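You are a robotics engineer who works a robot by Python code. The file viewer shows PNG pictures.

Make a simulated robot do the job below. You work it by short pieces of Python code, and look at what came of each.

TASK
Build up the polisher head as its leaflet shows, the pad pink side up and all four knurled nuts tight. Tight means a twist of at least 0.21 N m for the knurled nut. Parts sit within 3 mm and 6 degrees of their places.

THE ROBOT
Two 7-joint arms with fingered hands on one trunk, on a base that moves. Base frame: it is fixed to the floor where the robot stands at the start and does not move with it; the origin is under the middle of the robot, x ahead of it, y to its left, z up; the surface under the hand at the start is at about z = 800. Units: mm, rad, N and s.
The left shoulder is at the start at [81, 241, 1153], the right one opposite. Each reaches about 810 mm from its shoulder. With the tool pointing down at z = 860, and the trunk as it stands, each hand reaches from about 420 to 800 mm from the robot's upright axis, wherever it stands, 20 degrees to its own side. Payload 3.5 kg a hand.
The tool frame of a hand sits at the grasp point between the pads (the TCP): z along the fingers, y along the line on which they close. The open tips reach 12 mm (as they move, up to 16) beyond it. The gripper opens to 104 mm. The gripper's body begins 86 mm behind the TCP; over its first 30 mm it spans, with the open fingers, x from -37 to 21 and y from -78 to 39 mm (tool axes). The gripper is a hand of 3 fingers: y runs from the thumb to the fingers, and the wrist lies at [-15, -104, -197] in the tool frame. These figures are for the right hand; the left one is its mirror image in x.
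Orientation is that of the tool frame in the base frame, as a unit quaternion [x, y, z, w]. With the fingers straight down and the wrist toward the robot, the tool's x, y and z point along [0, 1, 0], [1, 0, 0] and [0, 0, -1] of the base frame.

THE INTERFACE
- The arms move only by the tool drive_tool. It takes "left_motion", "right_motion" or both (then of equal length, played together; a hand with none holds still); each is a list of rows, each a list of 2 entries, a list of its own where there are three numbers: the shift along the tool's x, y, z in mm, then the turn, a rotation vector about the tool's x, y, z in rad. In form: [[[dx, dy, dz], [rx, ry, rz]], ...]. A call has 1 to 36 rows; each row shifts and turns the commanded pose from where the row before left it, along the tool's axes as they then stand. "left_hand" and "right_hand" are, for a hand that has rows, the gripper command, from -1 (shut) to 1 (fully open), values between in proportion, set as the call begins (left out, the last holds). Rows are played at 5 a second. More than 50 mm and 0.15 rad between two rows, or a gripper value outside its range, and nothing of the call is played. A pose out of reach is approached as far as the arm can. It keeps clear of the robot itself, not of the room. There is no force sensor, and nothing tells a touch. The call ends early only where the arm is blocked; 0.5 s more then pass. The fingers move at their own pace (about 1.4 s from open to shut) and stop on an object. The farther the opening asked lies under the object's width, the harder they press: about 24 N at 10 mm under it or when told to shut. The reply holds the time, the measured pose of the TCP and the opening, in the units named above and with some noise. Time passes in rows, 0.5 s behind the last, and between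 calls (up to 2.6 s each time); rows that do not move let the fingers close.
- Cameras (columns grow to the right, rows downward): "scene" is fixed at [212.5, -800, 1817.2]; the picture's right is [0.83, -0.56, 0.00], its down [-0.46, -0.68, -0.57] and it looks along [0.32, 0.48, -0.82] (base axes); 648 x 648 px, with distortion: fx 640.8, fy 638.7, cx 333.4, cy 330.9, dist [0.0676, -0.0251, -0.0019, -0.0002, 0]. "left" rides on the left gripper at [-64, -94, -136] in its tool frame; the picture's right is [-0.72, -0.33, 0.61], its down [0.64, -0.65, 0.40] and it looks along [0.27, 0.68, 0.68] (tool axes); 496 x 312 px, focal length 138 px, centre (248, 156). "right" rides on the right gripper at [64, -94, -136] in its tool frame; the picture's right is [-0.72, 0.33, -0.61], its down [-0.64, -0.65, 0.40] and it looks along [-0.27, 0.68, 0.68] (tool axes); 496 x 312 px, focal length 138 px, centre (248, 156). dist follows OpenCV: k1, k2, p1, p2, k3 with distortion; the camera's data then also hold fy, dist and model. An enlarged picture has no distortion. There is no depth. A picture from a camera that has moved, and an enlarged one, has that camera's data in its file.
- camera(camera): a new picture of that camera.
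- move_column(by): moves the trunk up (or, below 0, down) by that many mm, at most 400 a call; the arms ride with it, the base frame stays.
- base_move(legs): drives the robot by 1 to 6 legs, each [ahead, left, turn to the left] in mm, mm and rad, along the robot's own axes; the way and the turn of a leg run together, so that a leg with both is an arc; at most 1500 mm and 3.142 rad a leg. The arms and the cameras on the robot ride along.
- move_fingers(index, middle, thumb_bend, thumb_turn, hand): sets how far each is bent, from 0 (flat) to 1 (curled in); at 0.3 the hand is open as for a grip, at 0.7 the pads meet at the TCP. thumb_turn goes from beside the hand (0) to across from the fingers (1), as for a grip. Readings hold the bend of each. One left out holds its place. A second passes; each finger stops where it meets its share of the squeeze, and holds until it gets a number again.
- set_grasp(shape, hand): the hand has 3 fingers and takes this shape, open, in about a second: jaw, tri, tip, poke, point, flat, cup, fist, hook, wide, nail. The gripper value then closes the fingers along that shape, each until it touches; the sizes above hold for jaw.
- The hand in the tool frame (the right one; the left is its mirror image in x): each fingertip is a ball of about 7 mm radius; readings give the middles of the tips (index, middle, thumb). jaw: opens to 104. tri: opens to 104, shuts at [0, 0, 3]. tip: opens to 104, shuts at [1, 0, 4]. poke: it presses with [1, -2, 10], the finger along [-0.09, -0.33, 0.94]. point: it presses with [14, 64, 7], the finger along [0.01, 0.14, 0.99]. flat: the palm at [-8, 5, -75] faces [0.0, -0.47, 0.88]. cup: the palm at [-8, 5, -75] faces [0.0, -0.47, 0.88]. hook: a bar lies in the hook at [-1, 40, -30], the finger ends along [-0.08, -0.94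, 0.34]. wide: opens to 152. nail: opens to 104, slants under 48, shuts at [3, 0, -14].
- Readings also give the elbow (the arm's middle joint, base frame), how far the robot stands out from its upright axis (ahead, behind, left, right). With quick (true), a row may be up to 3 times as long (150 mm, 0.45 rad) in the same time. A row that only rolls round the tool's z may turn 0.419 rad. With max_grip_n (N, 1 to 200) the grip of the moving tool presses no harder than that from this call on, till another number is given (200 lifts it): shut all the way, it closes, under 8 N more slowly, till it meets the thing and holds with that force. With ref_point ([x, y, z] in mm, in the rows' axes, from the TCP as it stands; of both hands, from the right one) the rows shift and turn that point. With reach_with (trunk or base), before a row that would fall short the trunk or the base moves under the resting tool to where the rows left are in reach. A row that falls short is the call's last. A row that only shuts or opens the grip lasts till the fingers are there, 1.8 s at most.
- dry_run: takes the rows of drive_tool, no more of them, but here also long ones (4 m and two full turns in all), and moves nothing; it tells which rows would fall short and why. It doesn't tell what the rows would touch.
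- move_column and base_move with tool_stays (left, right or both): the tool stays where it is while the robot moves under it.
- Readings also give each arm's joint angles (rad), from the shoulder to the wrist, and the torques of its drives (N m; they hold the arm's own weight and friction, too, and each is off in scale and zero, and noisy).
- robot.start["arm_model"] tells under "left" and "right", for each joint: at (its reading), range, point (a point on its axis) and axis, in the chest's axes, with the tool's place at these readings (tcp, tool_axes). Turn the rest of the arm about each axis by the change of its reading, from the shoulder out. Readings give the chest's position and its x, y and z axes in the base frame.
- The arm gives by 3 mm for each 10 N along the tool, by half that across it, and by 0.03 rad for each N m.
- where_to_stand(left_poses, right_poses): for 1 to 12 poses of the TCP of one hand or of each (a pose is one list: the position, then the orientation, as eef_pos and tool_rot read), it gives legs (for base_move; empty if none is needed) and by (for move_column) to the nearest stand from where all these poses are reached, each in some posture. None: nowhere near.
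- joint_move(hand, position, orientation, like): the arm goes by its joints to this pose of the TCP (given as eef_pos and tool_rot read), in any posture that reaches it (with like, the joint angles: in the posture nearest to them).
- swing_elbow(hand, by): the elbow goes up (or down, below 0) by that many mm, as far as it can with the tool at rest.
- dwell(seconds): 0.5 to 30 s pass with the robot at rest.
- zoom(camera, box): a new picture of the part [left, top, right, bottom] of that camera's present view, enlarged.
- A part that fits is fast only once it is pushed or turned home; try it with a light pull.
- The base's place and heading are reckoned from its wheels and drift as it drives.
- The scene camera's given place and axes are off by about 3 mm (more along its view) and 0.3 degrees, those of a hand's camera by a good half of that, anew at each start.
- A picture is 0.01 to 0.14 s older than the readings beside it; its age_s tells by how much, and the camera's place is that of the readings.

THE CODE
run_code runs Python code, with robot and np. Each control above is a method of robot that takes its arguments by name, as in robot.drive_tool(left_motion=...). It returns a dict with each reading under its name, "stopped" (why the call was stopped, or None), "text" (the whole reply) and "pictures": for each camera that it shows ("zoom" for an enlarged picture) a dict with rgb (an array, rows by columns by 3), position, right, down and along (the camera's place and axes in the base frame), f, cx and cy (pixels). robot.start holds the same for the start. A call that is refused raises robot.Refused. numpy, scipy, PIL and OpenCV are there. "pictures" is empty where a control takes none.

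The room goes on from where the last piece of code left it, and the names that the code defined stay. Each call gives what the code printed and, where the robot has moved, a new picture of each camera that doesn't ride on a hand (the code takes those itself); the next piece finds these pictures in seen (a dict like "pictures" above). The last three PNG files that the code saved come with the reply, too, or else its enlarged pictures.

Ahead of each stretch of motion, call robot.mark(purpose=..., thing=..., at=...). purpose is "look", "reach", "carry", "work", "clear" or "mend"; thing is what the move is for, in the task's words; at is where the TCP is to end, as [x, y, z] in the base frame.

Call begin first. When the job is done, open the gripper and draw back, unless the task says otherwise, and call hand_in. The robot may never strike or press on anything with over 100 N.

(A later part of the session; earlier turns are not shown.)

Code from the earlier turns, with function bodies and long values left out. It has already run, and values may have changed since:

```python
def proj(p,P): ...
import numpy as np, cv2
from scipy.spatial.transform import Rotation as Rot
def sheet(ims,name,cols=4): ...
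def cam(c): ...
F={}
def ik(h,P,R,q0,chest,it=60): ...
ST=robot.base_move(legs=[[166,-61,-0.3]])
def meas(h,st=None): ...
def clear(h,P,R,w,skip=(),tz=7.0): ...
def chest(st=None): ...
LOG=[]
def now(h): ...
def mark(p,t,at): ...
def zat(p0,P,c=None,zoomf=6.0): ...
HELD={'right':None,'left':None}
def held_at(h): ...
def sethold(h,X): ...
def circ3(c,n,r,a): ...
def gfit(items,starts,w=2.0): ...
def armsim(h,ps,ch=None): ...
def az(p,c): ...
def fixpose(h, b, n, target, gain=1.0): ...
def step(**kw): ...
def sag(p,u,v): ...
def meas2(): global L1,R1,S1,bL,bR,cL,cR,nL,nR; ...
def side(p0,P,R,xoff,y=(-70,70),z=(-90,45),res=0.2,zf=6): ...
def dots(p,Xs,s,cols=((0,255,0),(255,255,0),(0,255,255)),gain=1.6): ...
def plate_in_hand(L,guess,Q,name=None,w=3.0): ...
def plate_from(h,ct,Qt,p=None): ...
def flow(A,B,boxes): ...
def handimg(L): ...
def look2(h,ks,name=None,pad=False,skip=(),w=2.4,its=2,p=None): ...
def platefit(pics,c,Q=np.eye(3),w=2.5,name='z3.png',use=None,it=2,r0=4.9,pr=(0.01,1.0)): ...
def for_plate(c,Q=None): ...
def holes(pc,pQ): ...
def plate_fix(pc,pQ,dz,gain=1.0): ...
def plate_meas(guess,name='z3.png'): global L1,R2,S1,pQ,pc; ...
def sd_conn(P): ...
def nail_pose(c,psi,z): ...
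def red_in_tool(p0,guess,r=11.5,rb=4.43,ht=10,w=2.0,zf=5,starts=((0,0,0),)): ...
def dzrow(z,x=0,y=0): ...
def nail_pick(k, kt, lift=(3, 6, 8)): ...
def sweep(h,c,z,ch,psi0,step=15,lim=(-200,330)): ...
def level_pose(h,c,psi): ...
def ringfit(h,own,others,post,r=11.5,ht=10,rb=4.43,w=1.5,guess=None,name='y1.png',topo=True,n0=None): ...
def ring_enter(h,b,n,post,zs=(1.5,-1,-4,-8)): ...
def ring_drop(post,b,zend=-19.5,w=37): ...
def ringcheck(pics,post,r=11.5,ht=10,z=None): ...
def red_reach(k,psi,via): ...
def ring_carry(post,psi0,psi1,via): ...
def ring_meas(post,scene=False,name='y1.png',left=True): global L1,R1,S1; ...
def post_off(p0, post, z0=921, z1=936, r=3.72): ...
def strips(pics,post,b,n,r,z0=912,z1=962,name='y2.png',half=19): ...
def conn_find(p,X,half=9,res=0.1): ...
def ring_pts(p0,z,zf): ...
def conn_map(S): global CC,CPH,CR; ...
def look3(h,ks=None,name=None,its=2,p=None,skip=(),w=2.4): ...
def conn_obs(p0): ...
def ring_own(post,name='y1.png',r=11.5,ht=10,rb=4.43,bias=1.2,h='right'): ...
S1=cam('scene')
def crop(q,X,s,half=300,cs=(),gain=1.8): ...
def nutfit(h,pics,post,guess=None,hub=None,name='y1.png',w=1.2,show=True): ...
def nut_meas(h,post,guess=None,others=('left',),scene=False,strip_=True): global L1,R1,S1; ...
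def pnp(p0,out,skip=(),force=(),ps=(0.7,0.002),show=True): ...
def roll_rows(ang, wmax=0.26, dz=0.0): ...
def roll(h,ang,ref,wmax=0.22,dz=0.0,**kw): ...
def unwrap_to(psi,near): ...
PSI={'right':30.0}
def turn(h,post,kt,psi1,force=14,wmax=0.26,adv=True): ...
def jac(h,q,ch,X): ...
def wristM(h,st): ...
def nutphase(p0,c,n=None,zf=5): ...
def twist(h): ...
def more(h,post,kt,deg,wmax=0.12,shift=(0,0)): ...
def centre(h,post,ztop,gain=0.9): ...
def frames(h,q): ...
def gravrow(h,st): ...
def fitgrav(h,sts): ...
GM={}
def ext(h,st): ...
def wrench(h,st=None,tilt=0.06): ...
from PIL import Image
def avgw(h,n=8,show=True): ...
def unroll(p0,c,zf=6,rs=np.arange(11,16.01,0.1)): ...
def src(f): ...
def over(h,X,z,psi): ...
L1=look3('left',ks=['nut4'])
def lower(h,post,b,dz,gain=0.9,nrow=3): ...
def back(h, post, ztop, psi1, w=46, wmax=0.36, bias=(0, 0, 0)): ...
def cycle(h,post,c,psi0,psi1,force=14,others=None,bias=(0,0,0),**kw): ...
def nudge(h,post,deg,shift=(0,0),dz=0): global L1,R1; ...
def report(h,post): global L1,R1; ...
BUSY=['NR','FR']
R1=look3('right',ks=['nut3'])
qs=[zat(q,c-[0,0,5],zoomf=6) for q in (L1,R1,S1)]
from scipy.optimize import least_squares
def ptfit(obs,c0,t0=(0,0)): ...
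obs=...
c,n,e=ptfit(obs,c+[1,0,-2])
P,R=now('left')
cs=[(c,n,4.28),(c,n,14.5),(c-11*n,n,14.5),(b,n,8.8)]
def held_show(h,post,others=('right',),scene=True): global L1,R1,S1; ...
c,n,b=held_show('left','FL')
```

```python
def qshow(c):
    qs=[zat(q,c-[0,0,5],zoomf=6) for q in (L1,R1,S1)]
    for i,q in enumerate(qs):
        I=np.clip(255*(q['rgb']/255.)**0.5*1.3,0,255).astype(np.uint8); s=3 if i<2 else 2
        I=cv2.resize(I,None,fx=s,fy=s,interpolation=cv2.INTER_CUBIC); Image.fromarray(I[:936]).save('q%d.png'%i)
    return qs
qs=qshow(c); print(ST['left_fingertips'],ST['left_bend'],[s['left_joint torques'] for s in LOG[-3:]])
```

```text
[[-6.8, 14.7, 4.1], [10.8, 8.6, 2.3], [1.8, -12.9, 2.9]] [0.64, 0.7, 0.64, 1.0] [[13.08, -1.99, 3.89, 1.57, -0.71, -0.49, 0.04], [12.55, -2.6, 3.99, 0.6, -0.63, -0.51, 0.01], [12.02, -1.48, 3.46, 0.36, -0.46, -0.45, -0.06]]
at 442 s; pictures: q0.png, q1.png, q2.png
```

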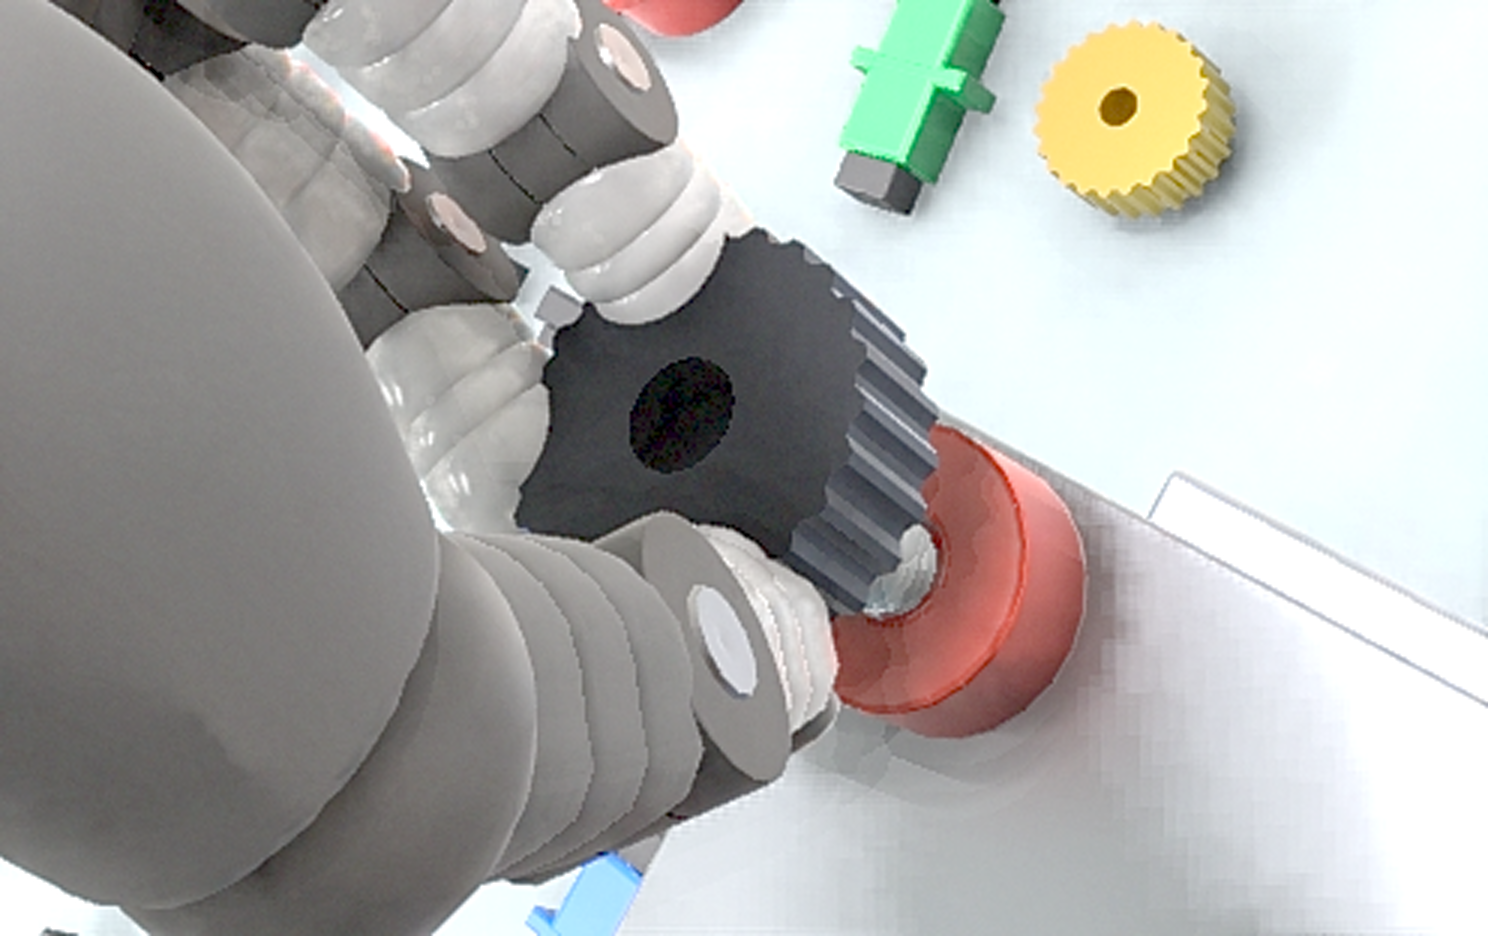

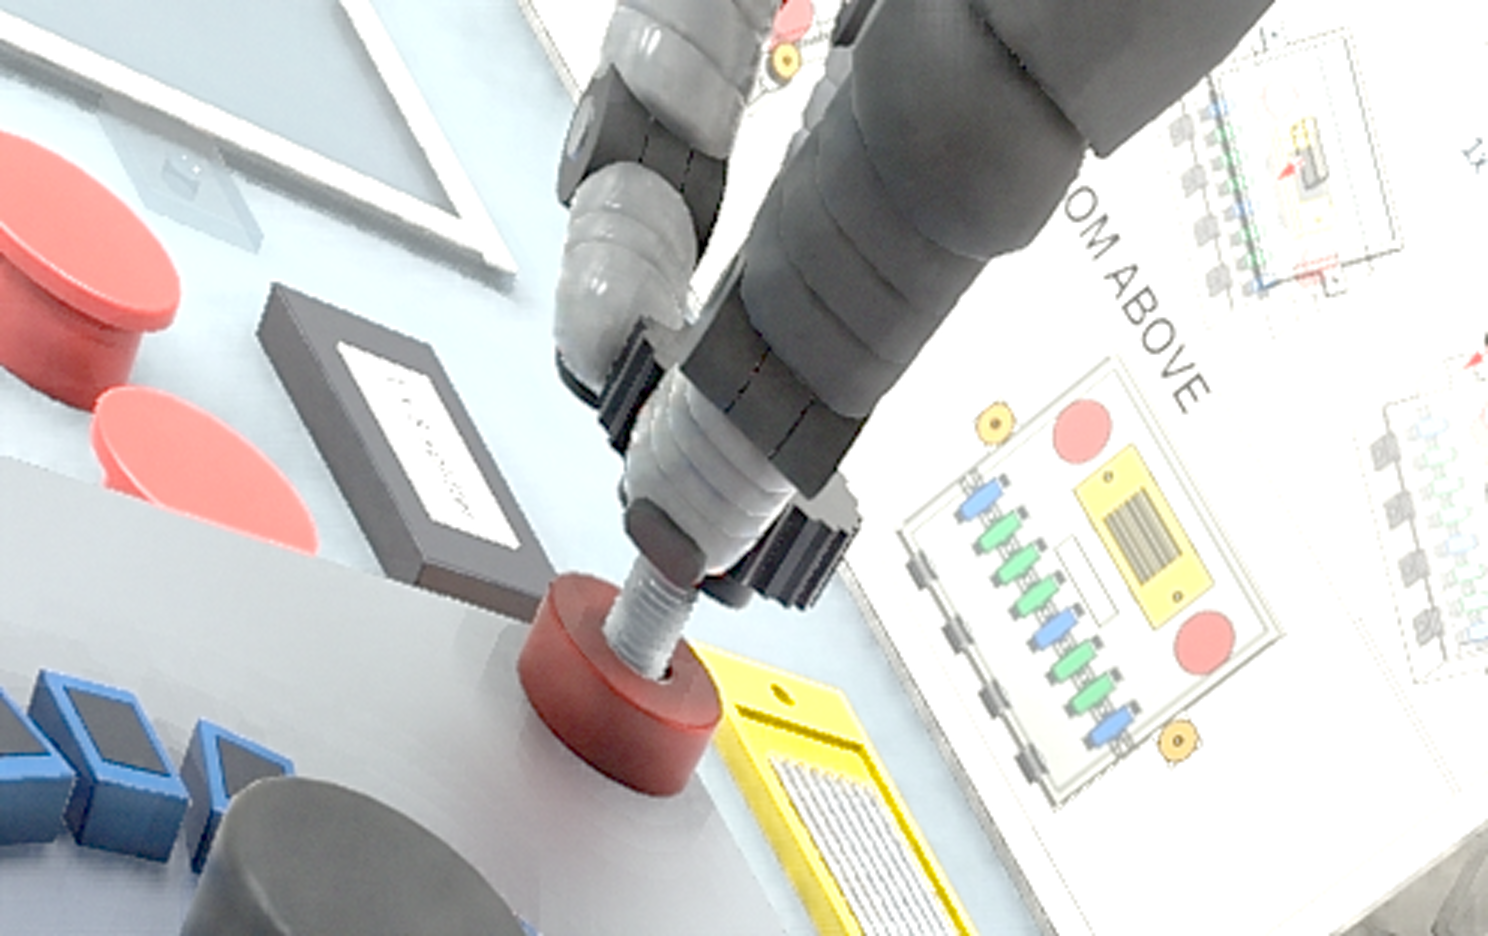

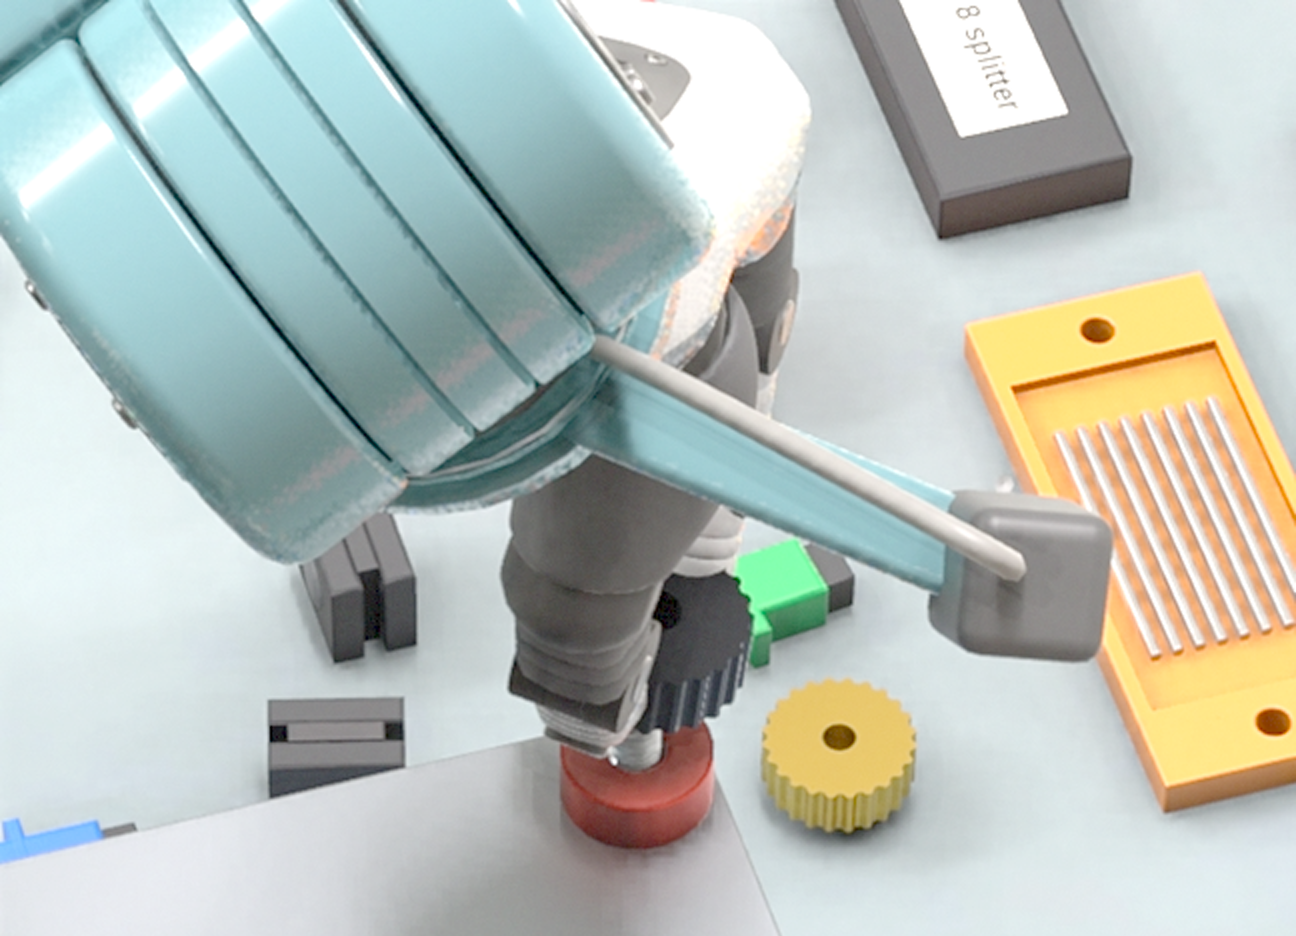

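```python
obs=[(qs[0],3,4.28,0,[(629,432),(735,400),(700,357),(662,472),(645,387),(727,372),(718,443),(637,458)],2),
(qs[0],3,14.5,0,[(757,229),(797,241),(832,268),(853,302),(866,348),(864,400),(850,455),(826,510),(792,548),(583,305),(556,330),(543,372),(514,520)],1),
(qs[0],3,14.5,-11,[(903,330),(926,372),(939,412),(938,465),(927,515),(903,565),(866,607)],1),
(qs[1],3,14.5,0,[(643,318),(861,518),(852,495),(850,532)],1),
(qs[1],3,14.5,-11,[(598,412),(610,445),(808,607),(785,606),(760,593)],1),
(qs[1],3,8.8,-16,[(620,495),(742,606),(715,600)],0.6),
(qs[2],2,14.5,0,[(735,577),(748,597),(753,620),(750,645),(738,662),(720,673),(700,680),(678,683)],0.6),
(qs[2],2,14.5,-11,[(742,683),(731,702),(714,716),(694,726),(672,730),(652,728)],0.6),
(qs[2],2,4.28,0,[(681,612),(670,594),(668,627)],0.8)]
c,n,e=ptfit(obs,c+[1,0,1]); b=c-16*n; P,R=now('left')
print(c.round(2),n.round(3),'rms',np.sqrt((e**2).mean()).round(2),'in tool',(R.T@(c-P)).round(2),(R.T@n).round(3),'bottom-post',(b-F['FL']).round(2)); print(e.round(1))
cs=[(c,n,4.28),(c,n,14.5),(c-11*n,n,14.5),(b,n,8.8)]
sheet([crop(q,c-[0,0,10],3 if q['cam']=='scene' else 2.4,cs=cs,gain=2.5) for q in qs],'a.png',3)
free=[s for s in LOG if s['clock']>240 and not(356<s['clock']<358.5) and s['clock']<441.5]
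print(len(free),len(LOG))
```

```text
[ 620.79 -214.38  958.97] [ 0.138 -0.024  0.99 ] rms 0.34 in tool [-4.69  1.13 -0.55] [-0.117  0.08  -0.99 ] bottom-post [0.85 0.88 0.05]
[-0.2 -0.1 -0.1 -0.4  0.  -0.1 -0.  -0.4 -0.2 -0.2 -0.2 -0.1 -0.1 -0.1
 -0.1 -0.5 -0.4  0.1 -0.2  0.5 -0.3 -0.5 -0.1 -0.2 -0.1 -0.1 -0.2 -0.
 -0.9  0.2  0.4  0.2  0.  -0.   0.2  1.1  1.1 -0.   0.3  0.1 -0.1 -0.2
 -0.2 -0.4 -0.4 -0.2 -0.   0.1 -0.3 -0.1  0.2  0.2  0.4  0.7 -0.  -0.1
  0.3]
110 244
at 442 s; pictures: a.png
```

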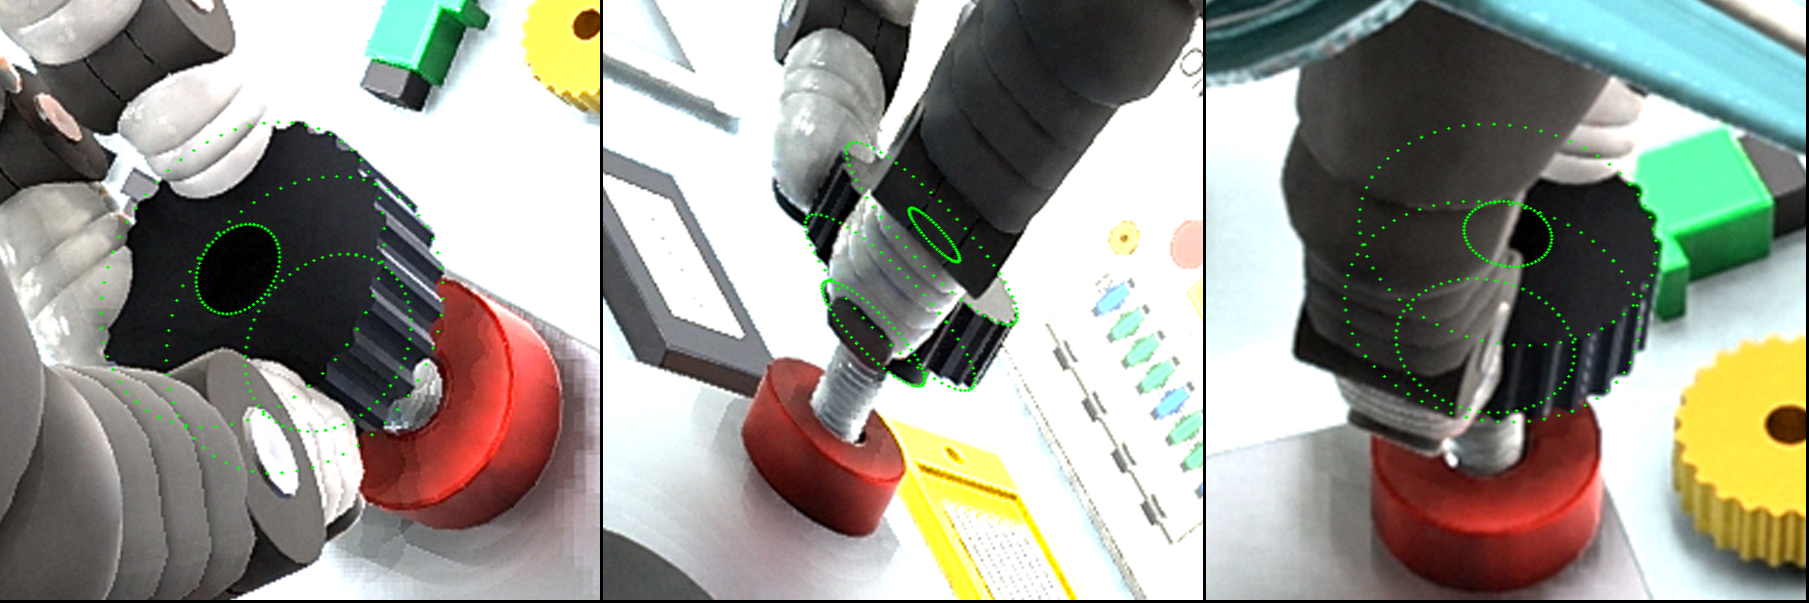

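```python
print(ST['text'][:400])
sts=[]; last=None; cnt=0
for s in LOG:
    if 'left_joint torques' not in s or 'chest axes' not in s or s['clock']>441.5: continue
    q=np.array(s['left_joint angles'])
    if last is None or np.abs(q-last).max()>0.02: sts.append(s); last=q; cnt=0
    elif cnt<2: sts.append(s); cnt+=1
print(len(sts))
GM['left'],res=fitgrav('left',sts); print(np.median(np.abs(res),0).round(2)*1.48, GM['left']['sc'].round(2),GM['left']['z0'].round(2))
for s in LOG[-4:]: print(s['clock'],meas('left',s)[0],wrench('left',s)[0].round(2),s['chest position'],s['left_joint angles'])
print([ (j['range']) for j in robot.start['arm_model']['left']['joints']] if 'joints' in robot.start['arm_model']['left'] else robot.start['arm_model']['left'])
```

```text
clock: 442.2
left_eef_pos: [618.3, -213.0, 958.5]
left_tool_rot: [0.382, 0.924, -0.001, 0.0]
left_gripper_width: 13.8
left_shape: jaw
left_bend: [0.64, 0.7, 0.64, 1.0]
left_fingertips: [[-6.8, 14.7, 4.1], [10.8, 8.6, 2.3], [1.8, -12.9, 2.9]]
left_joint angles: [1.251, -0.066, -1.567, 1.234, 0.752, -1.944, 2.344]
left_joint torques: [12.02, -1.48, 3.46, 0.36, -0.46, -0.45, -0.06]
left_elbow: [518.5
76
[0.444  0.5772 0.3848 0.2812 0.0592 0.1036 0.0592] [0.98 1.03 1.   1.   1.   1.01 0.98] [ 0.42 -0.19 -0.66 -0.35 -0.08 -0.22  0.03]
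436.0 [594.4 -72.4 959.5] [-0.15 -0.64 -0.98 -0.    0.   -0.02] [178.6, -92.3, 1304.2] [0.759, 0.873, -1.021, 2.049, 0.97, -1.007, 0.094]
440.3 [ 617.  -217.5  962.4] [-0.09  0.75 -0.29  0.01 -0.01  0.06] [178.8, -93.8, 1305.0] [1.225, -0.084, -1.518, 1.216, 0.698, -1.974, 2.311]
441.1 [ 615.  -210.7  961.9] [-0.25  0.42  0.58 -0.01  0.01  0.05] [178.8, -93.8, 1304.8] [1.257, -0.061, -1.566, 1.25, 0.759, -1.957, 2.349]
442.2 [ 618.3 -213.   958.5] [0.15 1.57 3.22 0.   0.01 0.11] [178.5, -93.6, 1304.8] [1.251, -0.066, -1.567, 1.234, 0.752, -1.944, 2.344]
{'at': [2.15984, 0.08046, -1.05348, 1.41441, 1.23831, -2.0101, 1.19887], 'range': [[-1.15192, 2.96706], [-0.40143, 2.56563], [-2.56563, 2.56563], [0.03491, 2.51327], [-2.86234, 2.86234], [-2.00713, 2.00713], [-3.00197, 3.00197]], 'point': [[20.0, 173.5, 0.0], [20.0, 240.5, 0.0], [95.0, 247.8, 50.1], [263.7, 239.9, 179.9], [280.7, 170.9, 240.9], [264.6, 11.3, 341.4], [304.7, 11.3, 303.8]], 'axis': [[0.0, -1.0, 0.0], [-0.5556, 0.0, 0.8315], [-0.8288, -0.0804, -0.5538], [0.5159, -0.4929, -0.7006], [0.0849, 0.8433, -0.5307], [-0.6373, -0.3635, -0.6795], [-0.7293, -0.0003, 0.6842]], 'slides': [False, False, False, False, False, False, False], 'tcp': [401.2, -3.8, 164.9], 'tool_axes': [[-0.0004, 1.0, 0.0001], [0.9853, 0.0003, 0.1707], [0.1707, 0.0001, -0.9853]], 'A': array([[ 0.00000000e+00, -1.00000000e+00,  0.00000000e+00],
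       [-5.55576775e-01,  0.00000000e+00,  8.31465241e-01],
       [-8.28771806e-01, -8.03972649e-02, -5.53781161e-01],
       [ 5.15914554e-01, -4.92913905e-01, -7.00619765e-01],
       [ 8.48997712e-02,  8.43297727e-01, -5.30698570e-01],
       [-6.37298792e-01, -3.63499311e-01, -6.79498712e-01],
       [-7.29297003e-01, -2.99998767e-04,  6.84197188e-01]]), 'P': array([[ 20. , 173.5,   0. ],
       [ 20. , 240.5,   0. ],
       [ 95. , 247.8,  50.1],
       [263.7, 239.9, 179.9],
       [280.7, 170.9, 240.9],
       [264.6,  11.3, 341.4],
       [304.7,  11.3, 303.8]]), 'R': array([[-3.56337573e-04,  9.85322317e-01,  1.70703850e-01],
       [ 9.99999934e-01,  3.38533103e-04,  1.33408400e-04],
       [ 7.36613694e-05,  1.70703886e-01, -9.85322373e-01]])}
at 442 s; pictures: none, as the robot has not moved
```

```python
sethold('left',c); P,R=now('left'); HELD['left']['n']=R.T@n
def upright(h,post,b,n,dpsi,gap):
    t=F[post]+[0,0,gap]; P1,R1_=fixpose(h,b,n,t); Q=Rot.from_euler('z',dpsi,degrees=True).as_matrix(); return t+Q@(P1-t),Q@R1_
for dpsi in (0,-10,-20,-30):
    P1,Ra=upright('left','FL',b,n,dpsi,2.5); r_=ik('left',P1,Ra,np.array(ST['left_joint angles']),chest()); print(dpsi,r_[0].round(2),round(r_[1],2),round(r_[2],2),clear('left',P1,Ra,20,('FL',)))
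```

```text
0 [ 1.31 -0.06 -1.71  1.34  0.77 -1.93  2.53] 0.0 0.07 (np.float64(14.1170006065513), 'rFL')
-10 [ 1.25  0.02 -1.66  1.47  0.63 -1.91  2.38] 0.0 0.09 (np.float64(14.1170006065513), 'rFL')
-20 [ 1.18  0.09 -1.59  1.58  0.47 -1.88  2.19] 0.0 0.13 (np.float64(14.1170006065513), 'rFL')
-30 [ 1.11  0.16 -1.51  1.67  0.35 -1.81  2.  ] 0.0 0.19 (np.float64(14.1170006065513), 'rFL')
at 442 s; pictures: none, as the robot has not moved
```

```python
from scipy.spatial.transform import Slerp
P,R=now('left'); P1,Ra=upright('left','FL',b,n,-25,3.2); bt=R.T@(b-P); b1=P1+Ra@bt; sl=Slerp([0,1],Rot.from_matrix([R,Ra])); ps=[]
for x,u_ in ((0.08,0.85),(0.32,1),(0.6,1),(0.86,1),(1,1)):
    Rk=sl(x).as_matrix(); bk=b+(b1-b)*[x,x,u_]; ps.append((bk-Rk@bt,Rk))
mark('mend','knurled nut',P1); step(left=ps); PSI['left']=20
c,n,b=held_show('left','FL'); print(wrench('left')[0].round(2),ST['left_fingertips'],ST['left_joint angles'])
```

```text
left at [ 616.5 -211.5  959.1] err [ 1.3 -0.6 -2. ] None
left tcp [ 615.9 -210.7  959.7] read [ 616.5 -211.5  959.1] yaw 20.5
right tcp [ 423.7 -440.8  961. ] read [ 424.  -441.8  960.5] yaw 11.9
held: top [ 618.5  -214.6   960.82] [ 0.002 -0.003  1.   ] bottom-post [0.73 0.34 1.75] 12.6 [12.8, -2.0, 3.74, 0.48, -0.71, -0.45, 0.01]
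right t [ 0.53 -0.85  0.  ] ring side offset 0.09 post seen at -0.22
scene t [ 0.82 -0.57  0.  ] ring side offset 0.40 post seen at -0.04
[ 0.69  0.04  1.37 -0.01  0.01  0.13] [[-6.1, 15.0, 3.6], [10.6, 7.9, 2.0], [0.2, -13.8, 3.4]] [1.297, 0.112, -1.724, 1.613, 0.586, -1.768, 2.239]
at 444 s; pictures: scene, a.png, z1.png
```

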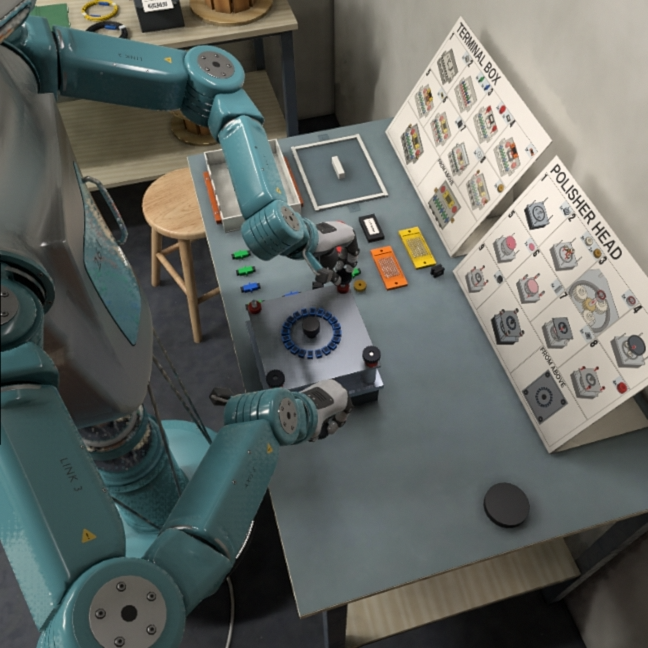

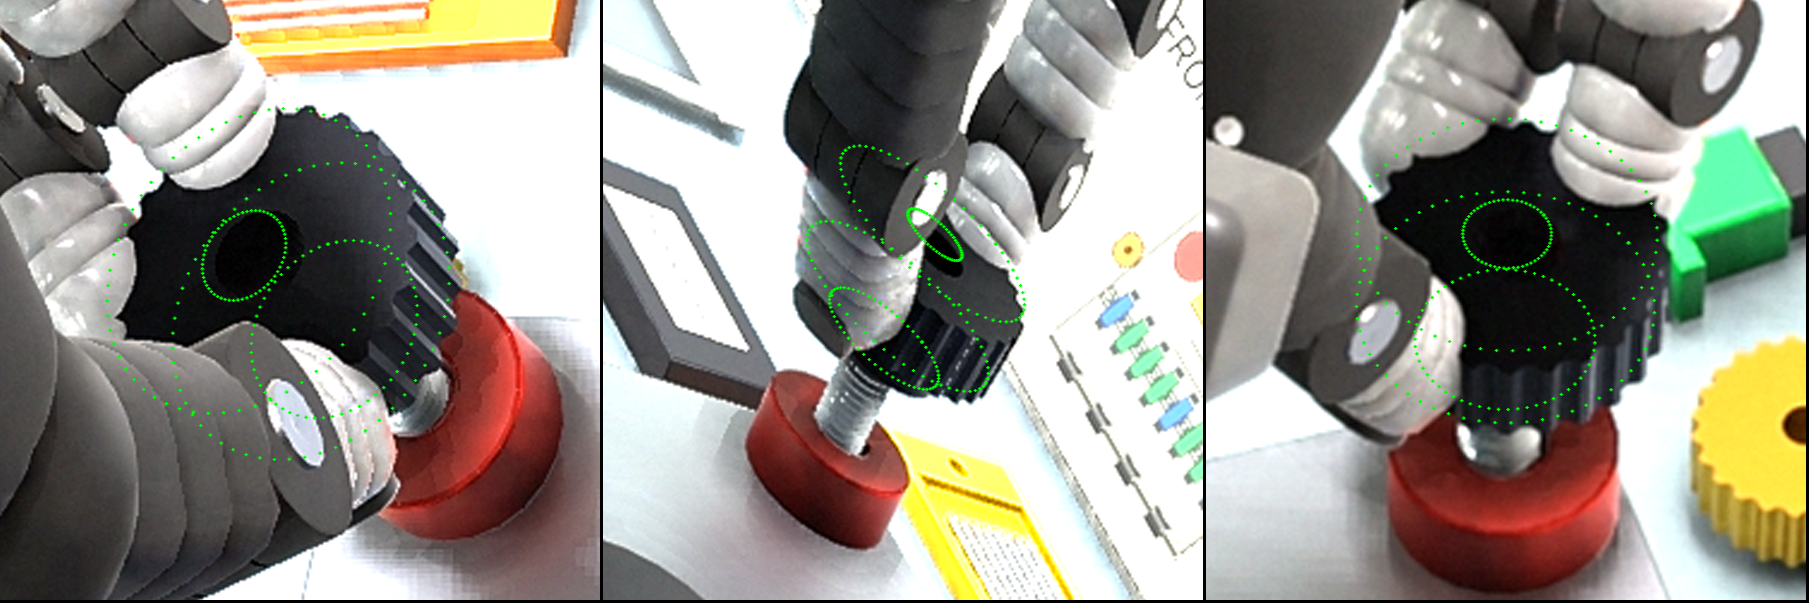

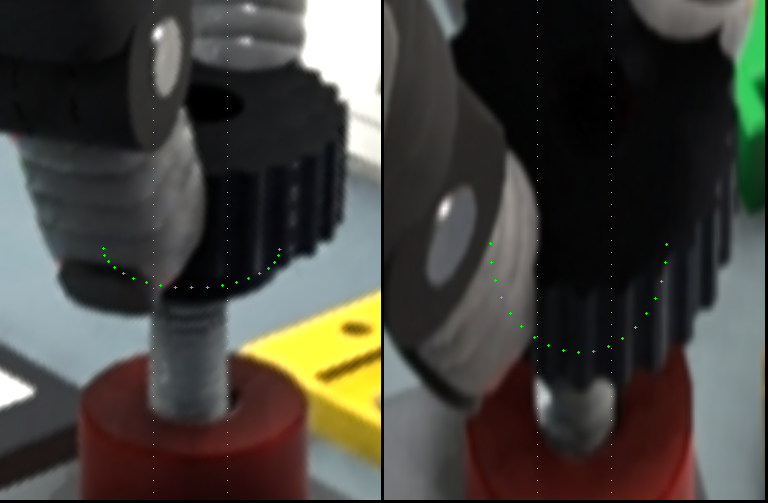

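```python
qs=qshow(c)
```

```text
at 444 s; pictures: q0.png, q1.png, q2.png
```

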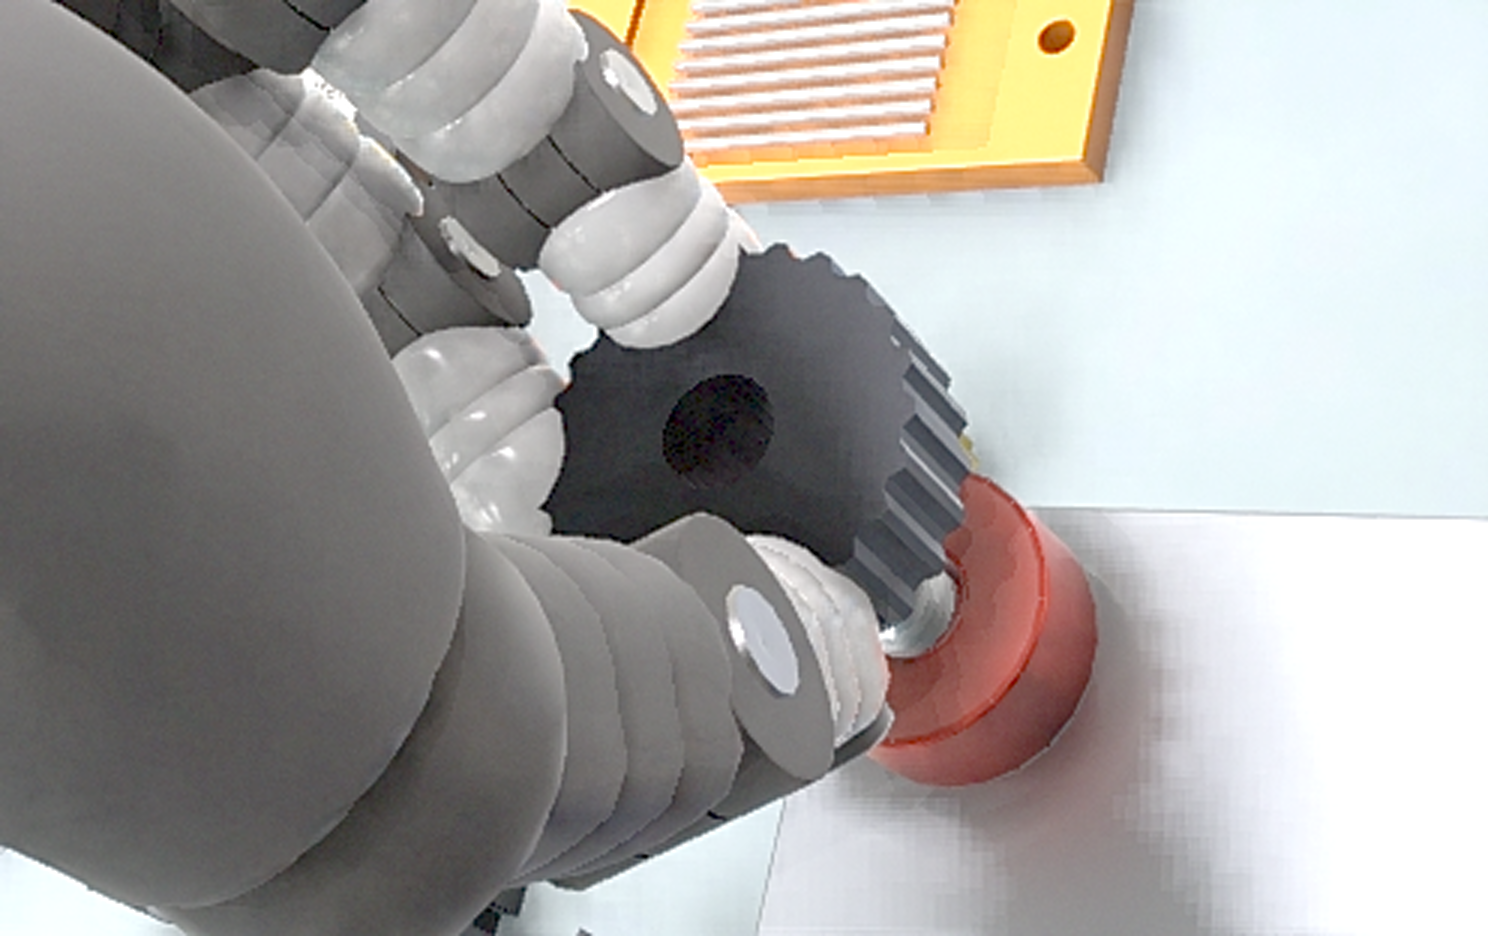

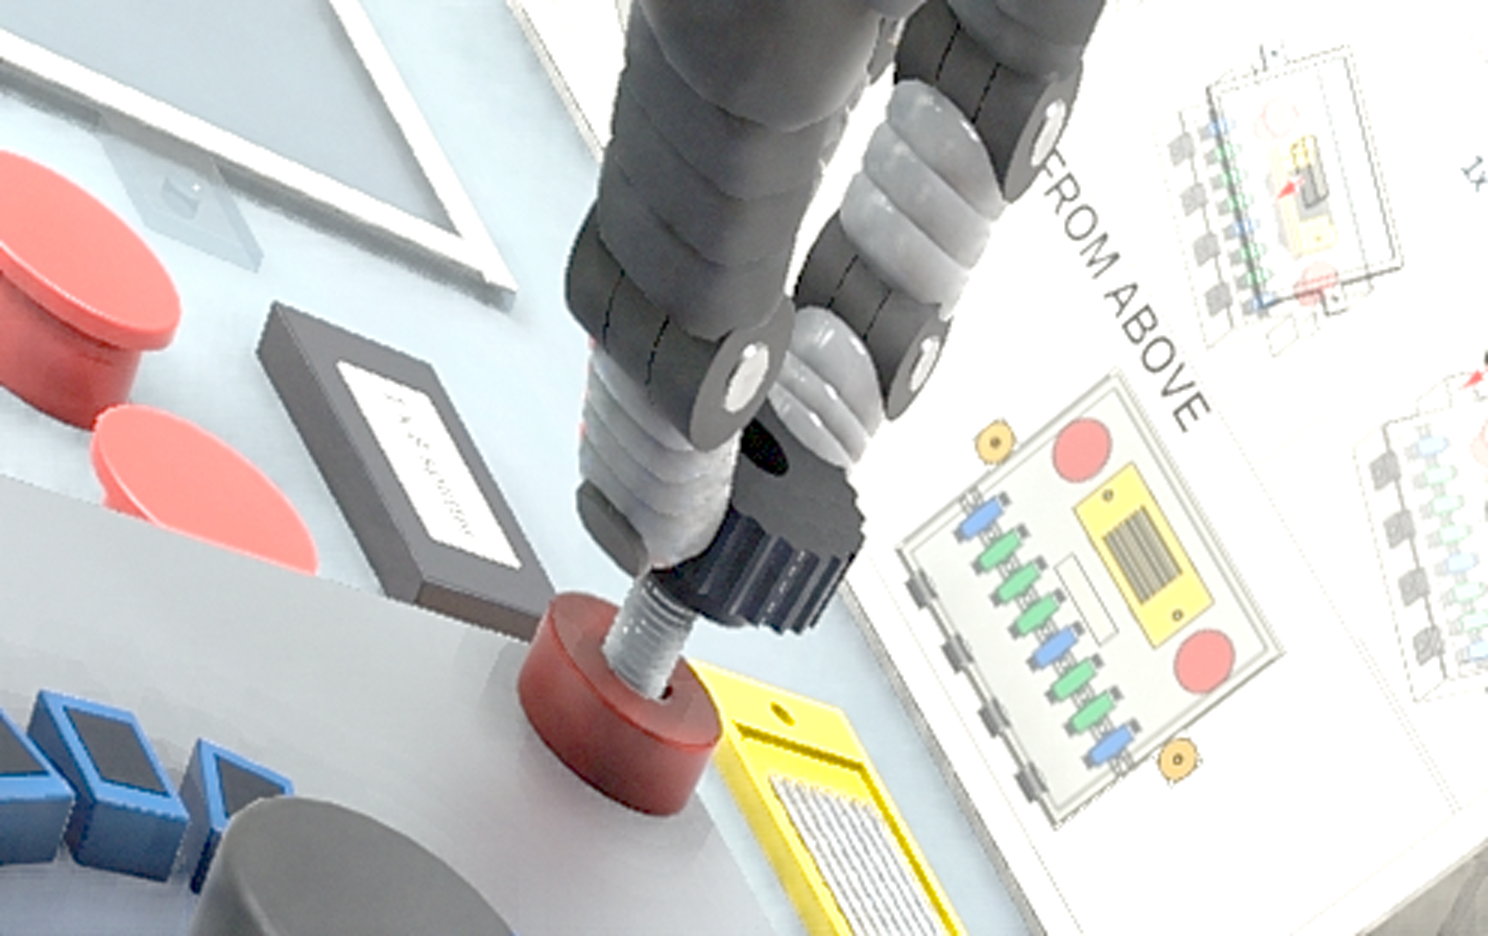

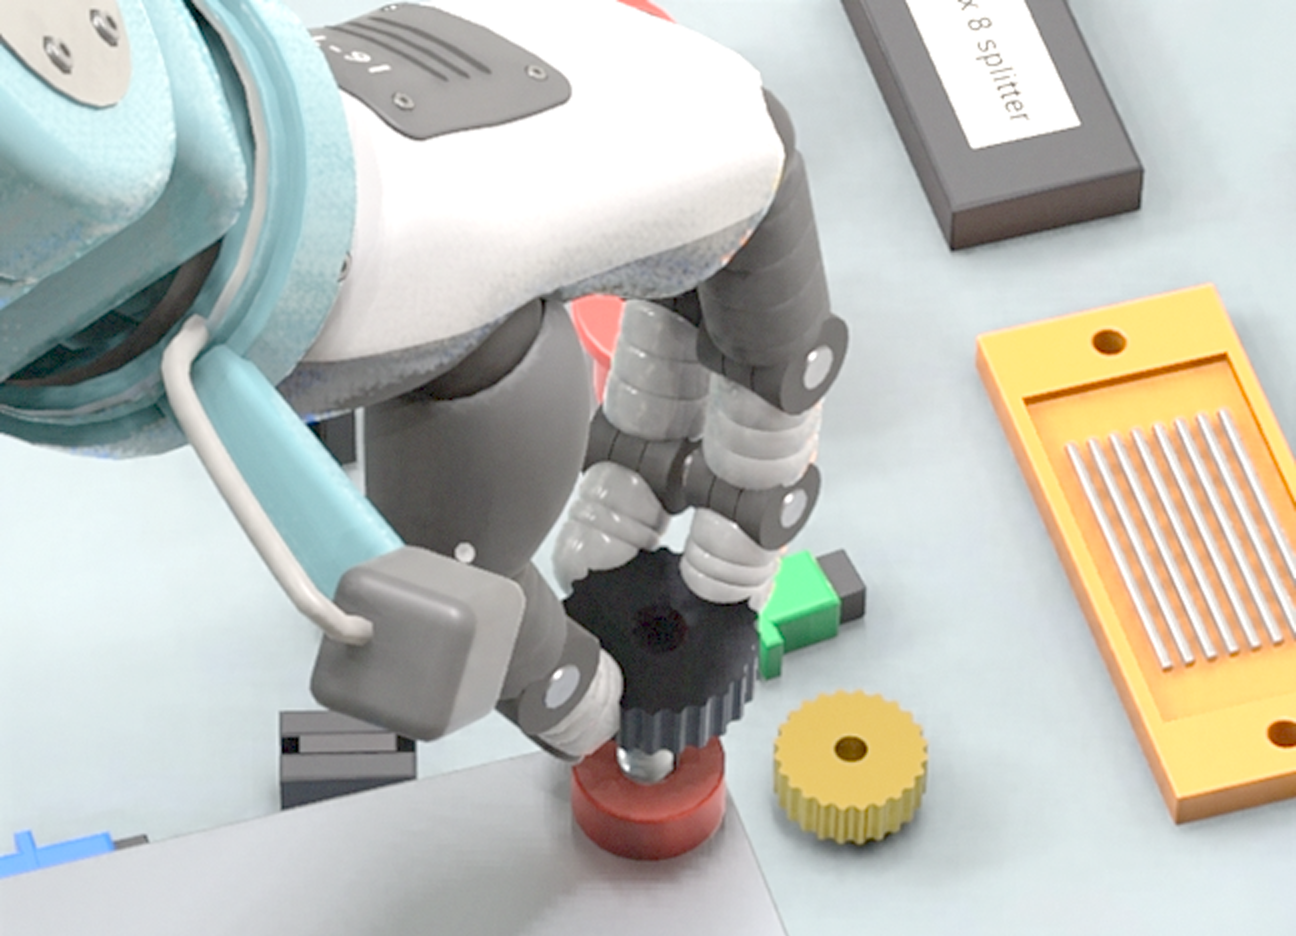

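```python
obs=[(qs[0],3,4.28,0,[(663,445),(774,415),(738,373),(700,488),(680,400),(766,387),(757,460),(673,475)],2),
(qs[0],3,14.5,0,[(780,243),(822,252),(860,276),(890,311),(910,355),(917,407),(908,465),(888,510),(572,358),(553,402),(541,508)],1),
(qs[0],3,14.5,-11,[(950,378),(966,418),(972,465),(965,515),(948,567),(915,607)],1),
(qs[1],3,4.28,0,[(788,470),(770,435),(752,421),(765,472),(745,455)],1),
(qs[1],3,14.5,0,[(864,520),(863,540),(857,490),(843,558),(820,558),(792,548),(765,532)],1),
(qs[1],3,14.5,-11,[(820,618),(800,632),(778,630),(752,622)],1),
(qs[1],3,8.8,-16,[(700,614),(728,627),(665,590)],0.8),
(qs[2],2,14.5,0,[(667,548),(645,549),(590,572),(574,586),(564,601),(757,622),(757,645),(751,667),(738,686),(719,700),(696,709),(672,713),(648,713)],0.7),
(qs[2],2,14.5,-11,[(744,714),(728,733),(708,745),(686,751),(662,754),(640,752)],0.7),
(qs[2],2,4.28,0,[(633,628),(688,630),(660,607),(661,651)],0.8)]
c,n,e=ptfit(obs,c+[0,0,-1]); b=c-16*n; P,R=now('left')
print(c.round(2),n.round(3),'rms',np.sqrt((e**2).mean()).round(2),'in tool',(R.T@(c-P)).round(2),(R.T@n).round(3),'bottom-post',(b-F['FL']).round(2)); print(e.round(1))
cs=[(c,n,4.28),(c,n,14.5),(c-11*n,n,14.5),(b,n,8.8)]
sheet([crop(q,c-[0,0,10],3 if q['cam']=='scene' else 2.4,cs=cs,gain=2.5) for q in qs],'a.png',3)
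def nutfit2(qs,c,n,gamma=0.5):
    items=[]
    for q0 in qs:
        q=dict(q0); q['rgb']=np.clip(255*(q0['rgb']/255.)**gamma,0,255).astype(np.uint8)
        items+=[(q,4.28,0,None),(q,4.28,0,None),(q,14.2,0,None),(q,14.2,-11,(az(q,c),60))]
        if (q['position'][2]-c[2])/np.linalg.norm(q['position']-c)<0.5: items+=[(q,8.8,-16,(az(q,c),55))]
    t=(n[0]/n[2],n[1]/n[2]); return gfit(items,[(c+np.array(s),t) for s in ((0,0,0),(0,0,1),(0,0,-1),(1,0,0),(-1,0,0),(0,1,0),(0,-1,0))],w=1.0)
c_,n_,e_=nutfit2(qs,c,n); print('auto',c_.round(2),n_.round(3),e_,(c_-16*n_-F['FL']).round(2))
```

```text
[ 619.06 -215.44  959.43] [-0.047 -0.086  0.995] rms 0.36 in tool [-5.51  1.24  0.95] [-0.177  0.005 -0.984] bottom-post [2.07 0.82 0.44]
[-0.4  0.1 -0.1 -0.4 -0.  -0.3  0.3 -0.7 -0.2 -0.3 -0.2 -0.2 -0.3 -0.4
 -0.5 -0.5 -0.2 -0.  -0.2 -0.2 -0.2 -0.1 -0.1 -0.4 -0.   0.4  0.5  0.7
  0.   0.1  0.3  0.3  0.2  0.2  0.  -0.1 -0.1 -0.3  0.7  1.3  1.2  0.3
  0.2 -0.1  0.   0.1  0.3  0.1  0.   0.  -0.1 -0.3 -0.3 -0.3 -0.1  0.
  0.  -0.1 -0.2 -0.1  0.1  0.2  0.2  0.6 -0.1  0.2  0.4]
auto [ 618.96 -215.47  959.54] [-0.029 -0.086  0.996] 0.11254957032216051 [1.69 0.8  0.53]
at 444 s; pictures: a.png
```

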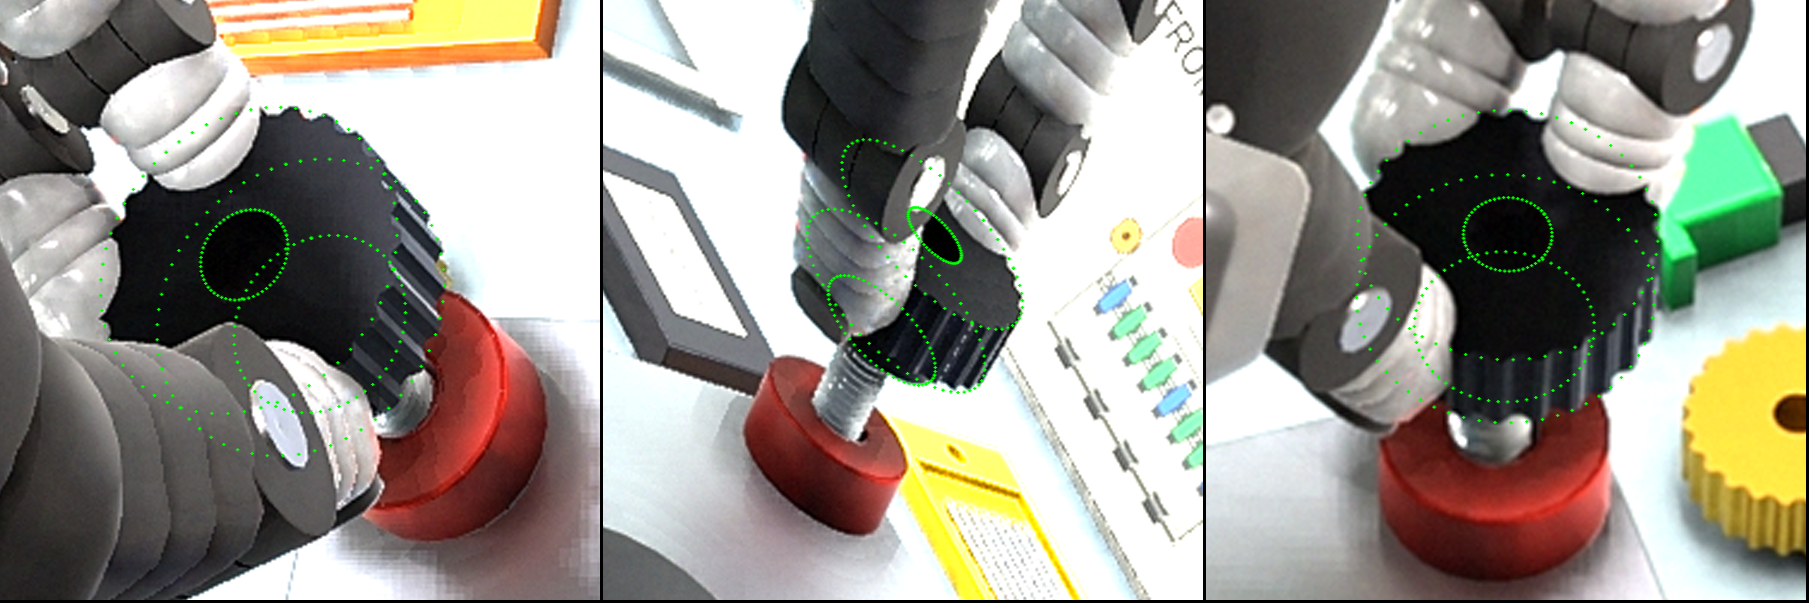

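```python
def remeas(h,post):
    global L1,R1,S1,qs
    L1=look3('left',skip=[post]+BUSY); R1=look3('right',skip=[post]+BUSY); S1=cam('scene'); P,R=now(h); c=held_at(h); n=R@HELD[h]['n']
    qs=[zat(q,c-[0,0,5],zoomf=6) for q in (L1,R1,S1)]; c,n,e=nutfit2(qs,c,n); b=c-16*n; sethold(h,c); HELD[h]['n']=R.T@n
    print('top',c.round(2),n.round(3),'e %.2f'%e,'bottom-post',(b-F[post]).round(2),'in tool',HELD[h]['c'].round(2),ST[h+'_gripper_width'],wrench(h)[0].round(2))
    cs=[(c,n,4.28),(c,n,14.5),(c-11*n,n,14.5),(b,n,8.8)]
    sheet([crop(q,c-[0,0,10],3 if q['cam']=='scene' else 2.4,cs=cs,gain=2.5) for q in qs],'a.png',3); return c,n,b
c=(c+c_)/2; n=(n+n_)/2; n/=np.linalg.norm(n); b=c-16*n; sethold('left',c); HELD['left']['n']=R.T@n
lower('left','FL',b,-0.2,gain=1.0,nrow=2)
c,n,b=remeas('left','FL')
```

```text
None [ 614.8 -212.7  957.7] [ 0.52 -0.45  0.22  0.01  0.01  0.03]
left tcp [ 614.1 -210.8  958.3] read [ 614.8 -212.7  957.7] yaw 20.4
right tcp [ 423.8 -440.9  960.9] read [ 424.2 -441.8  960.5] yaw 11.9
top [ 617.17 -215.84  958.1 ] [-0.03  -0.102  0.994] e 0.11 bottom-post [-0.09  0.68 -0.88] in tool [-5.69  1.13  0.96] 12.3 [ 0.52 -0.45  0.22  0.01  0.01  0.03]
at 445 s; pictures: scene, a.png
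```

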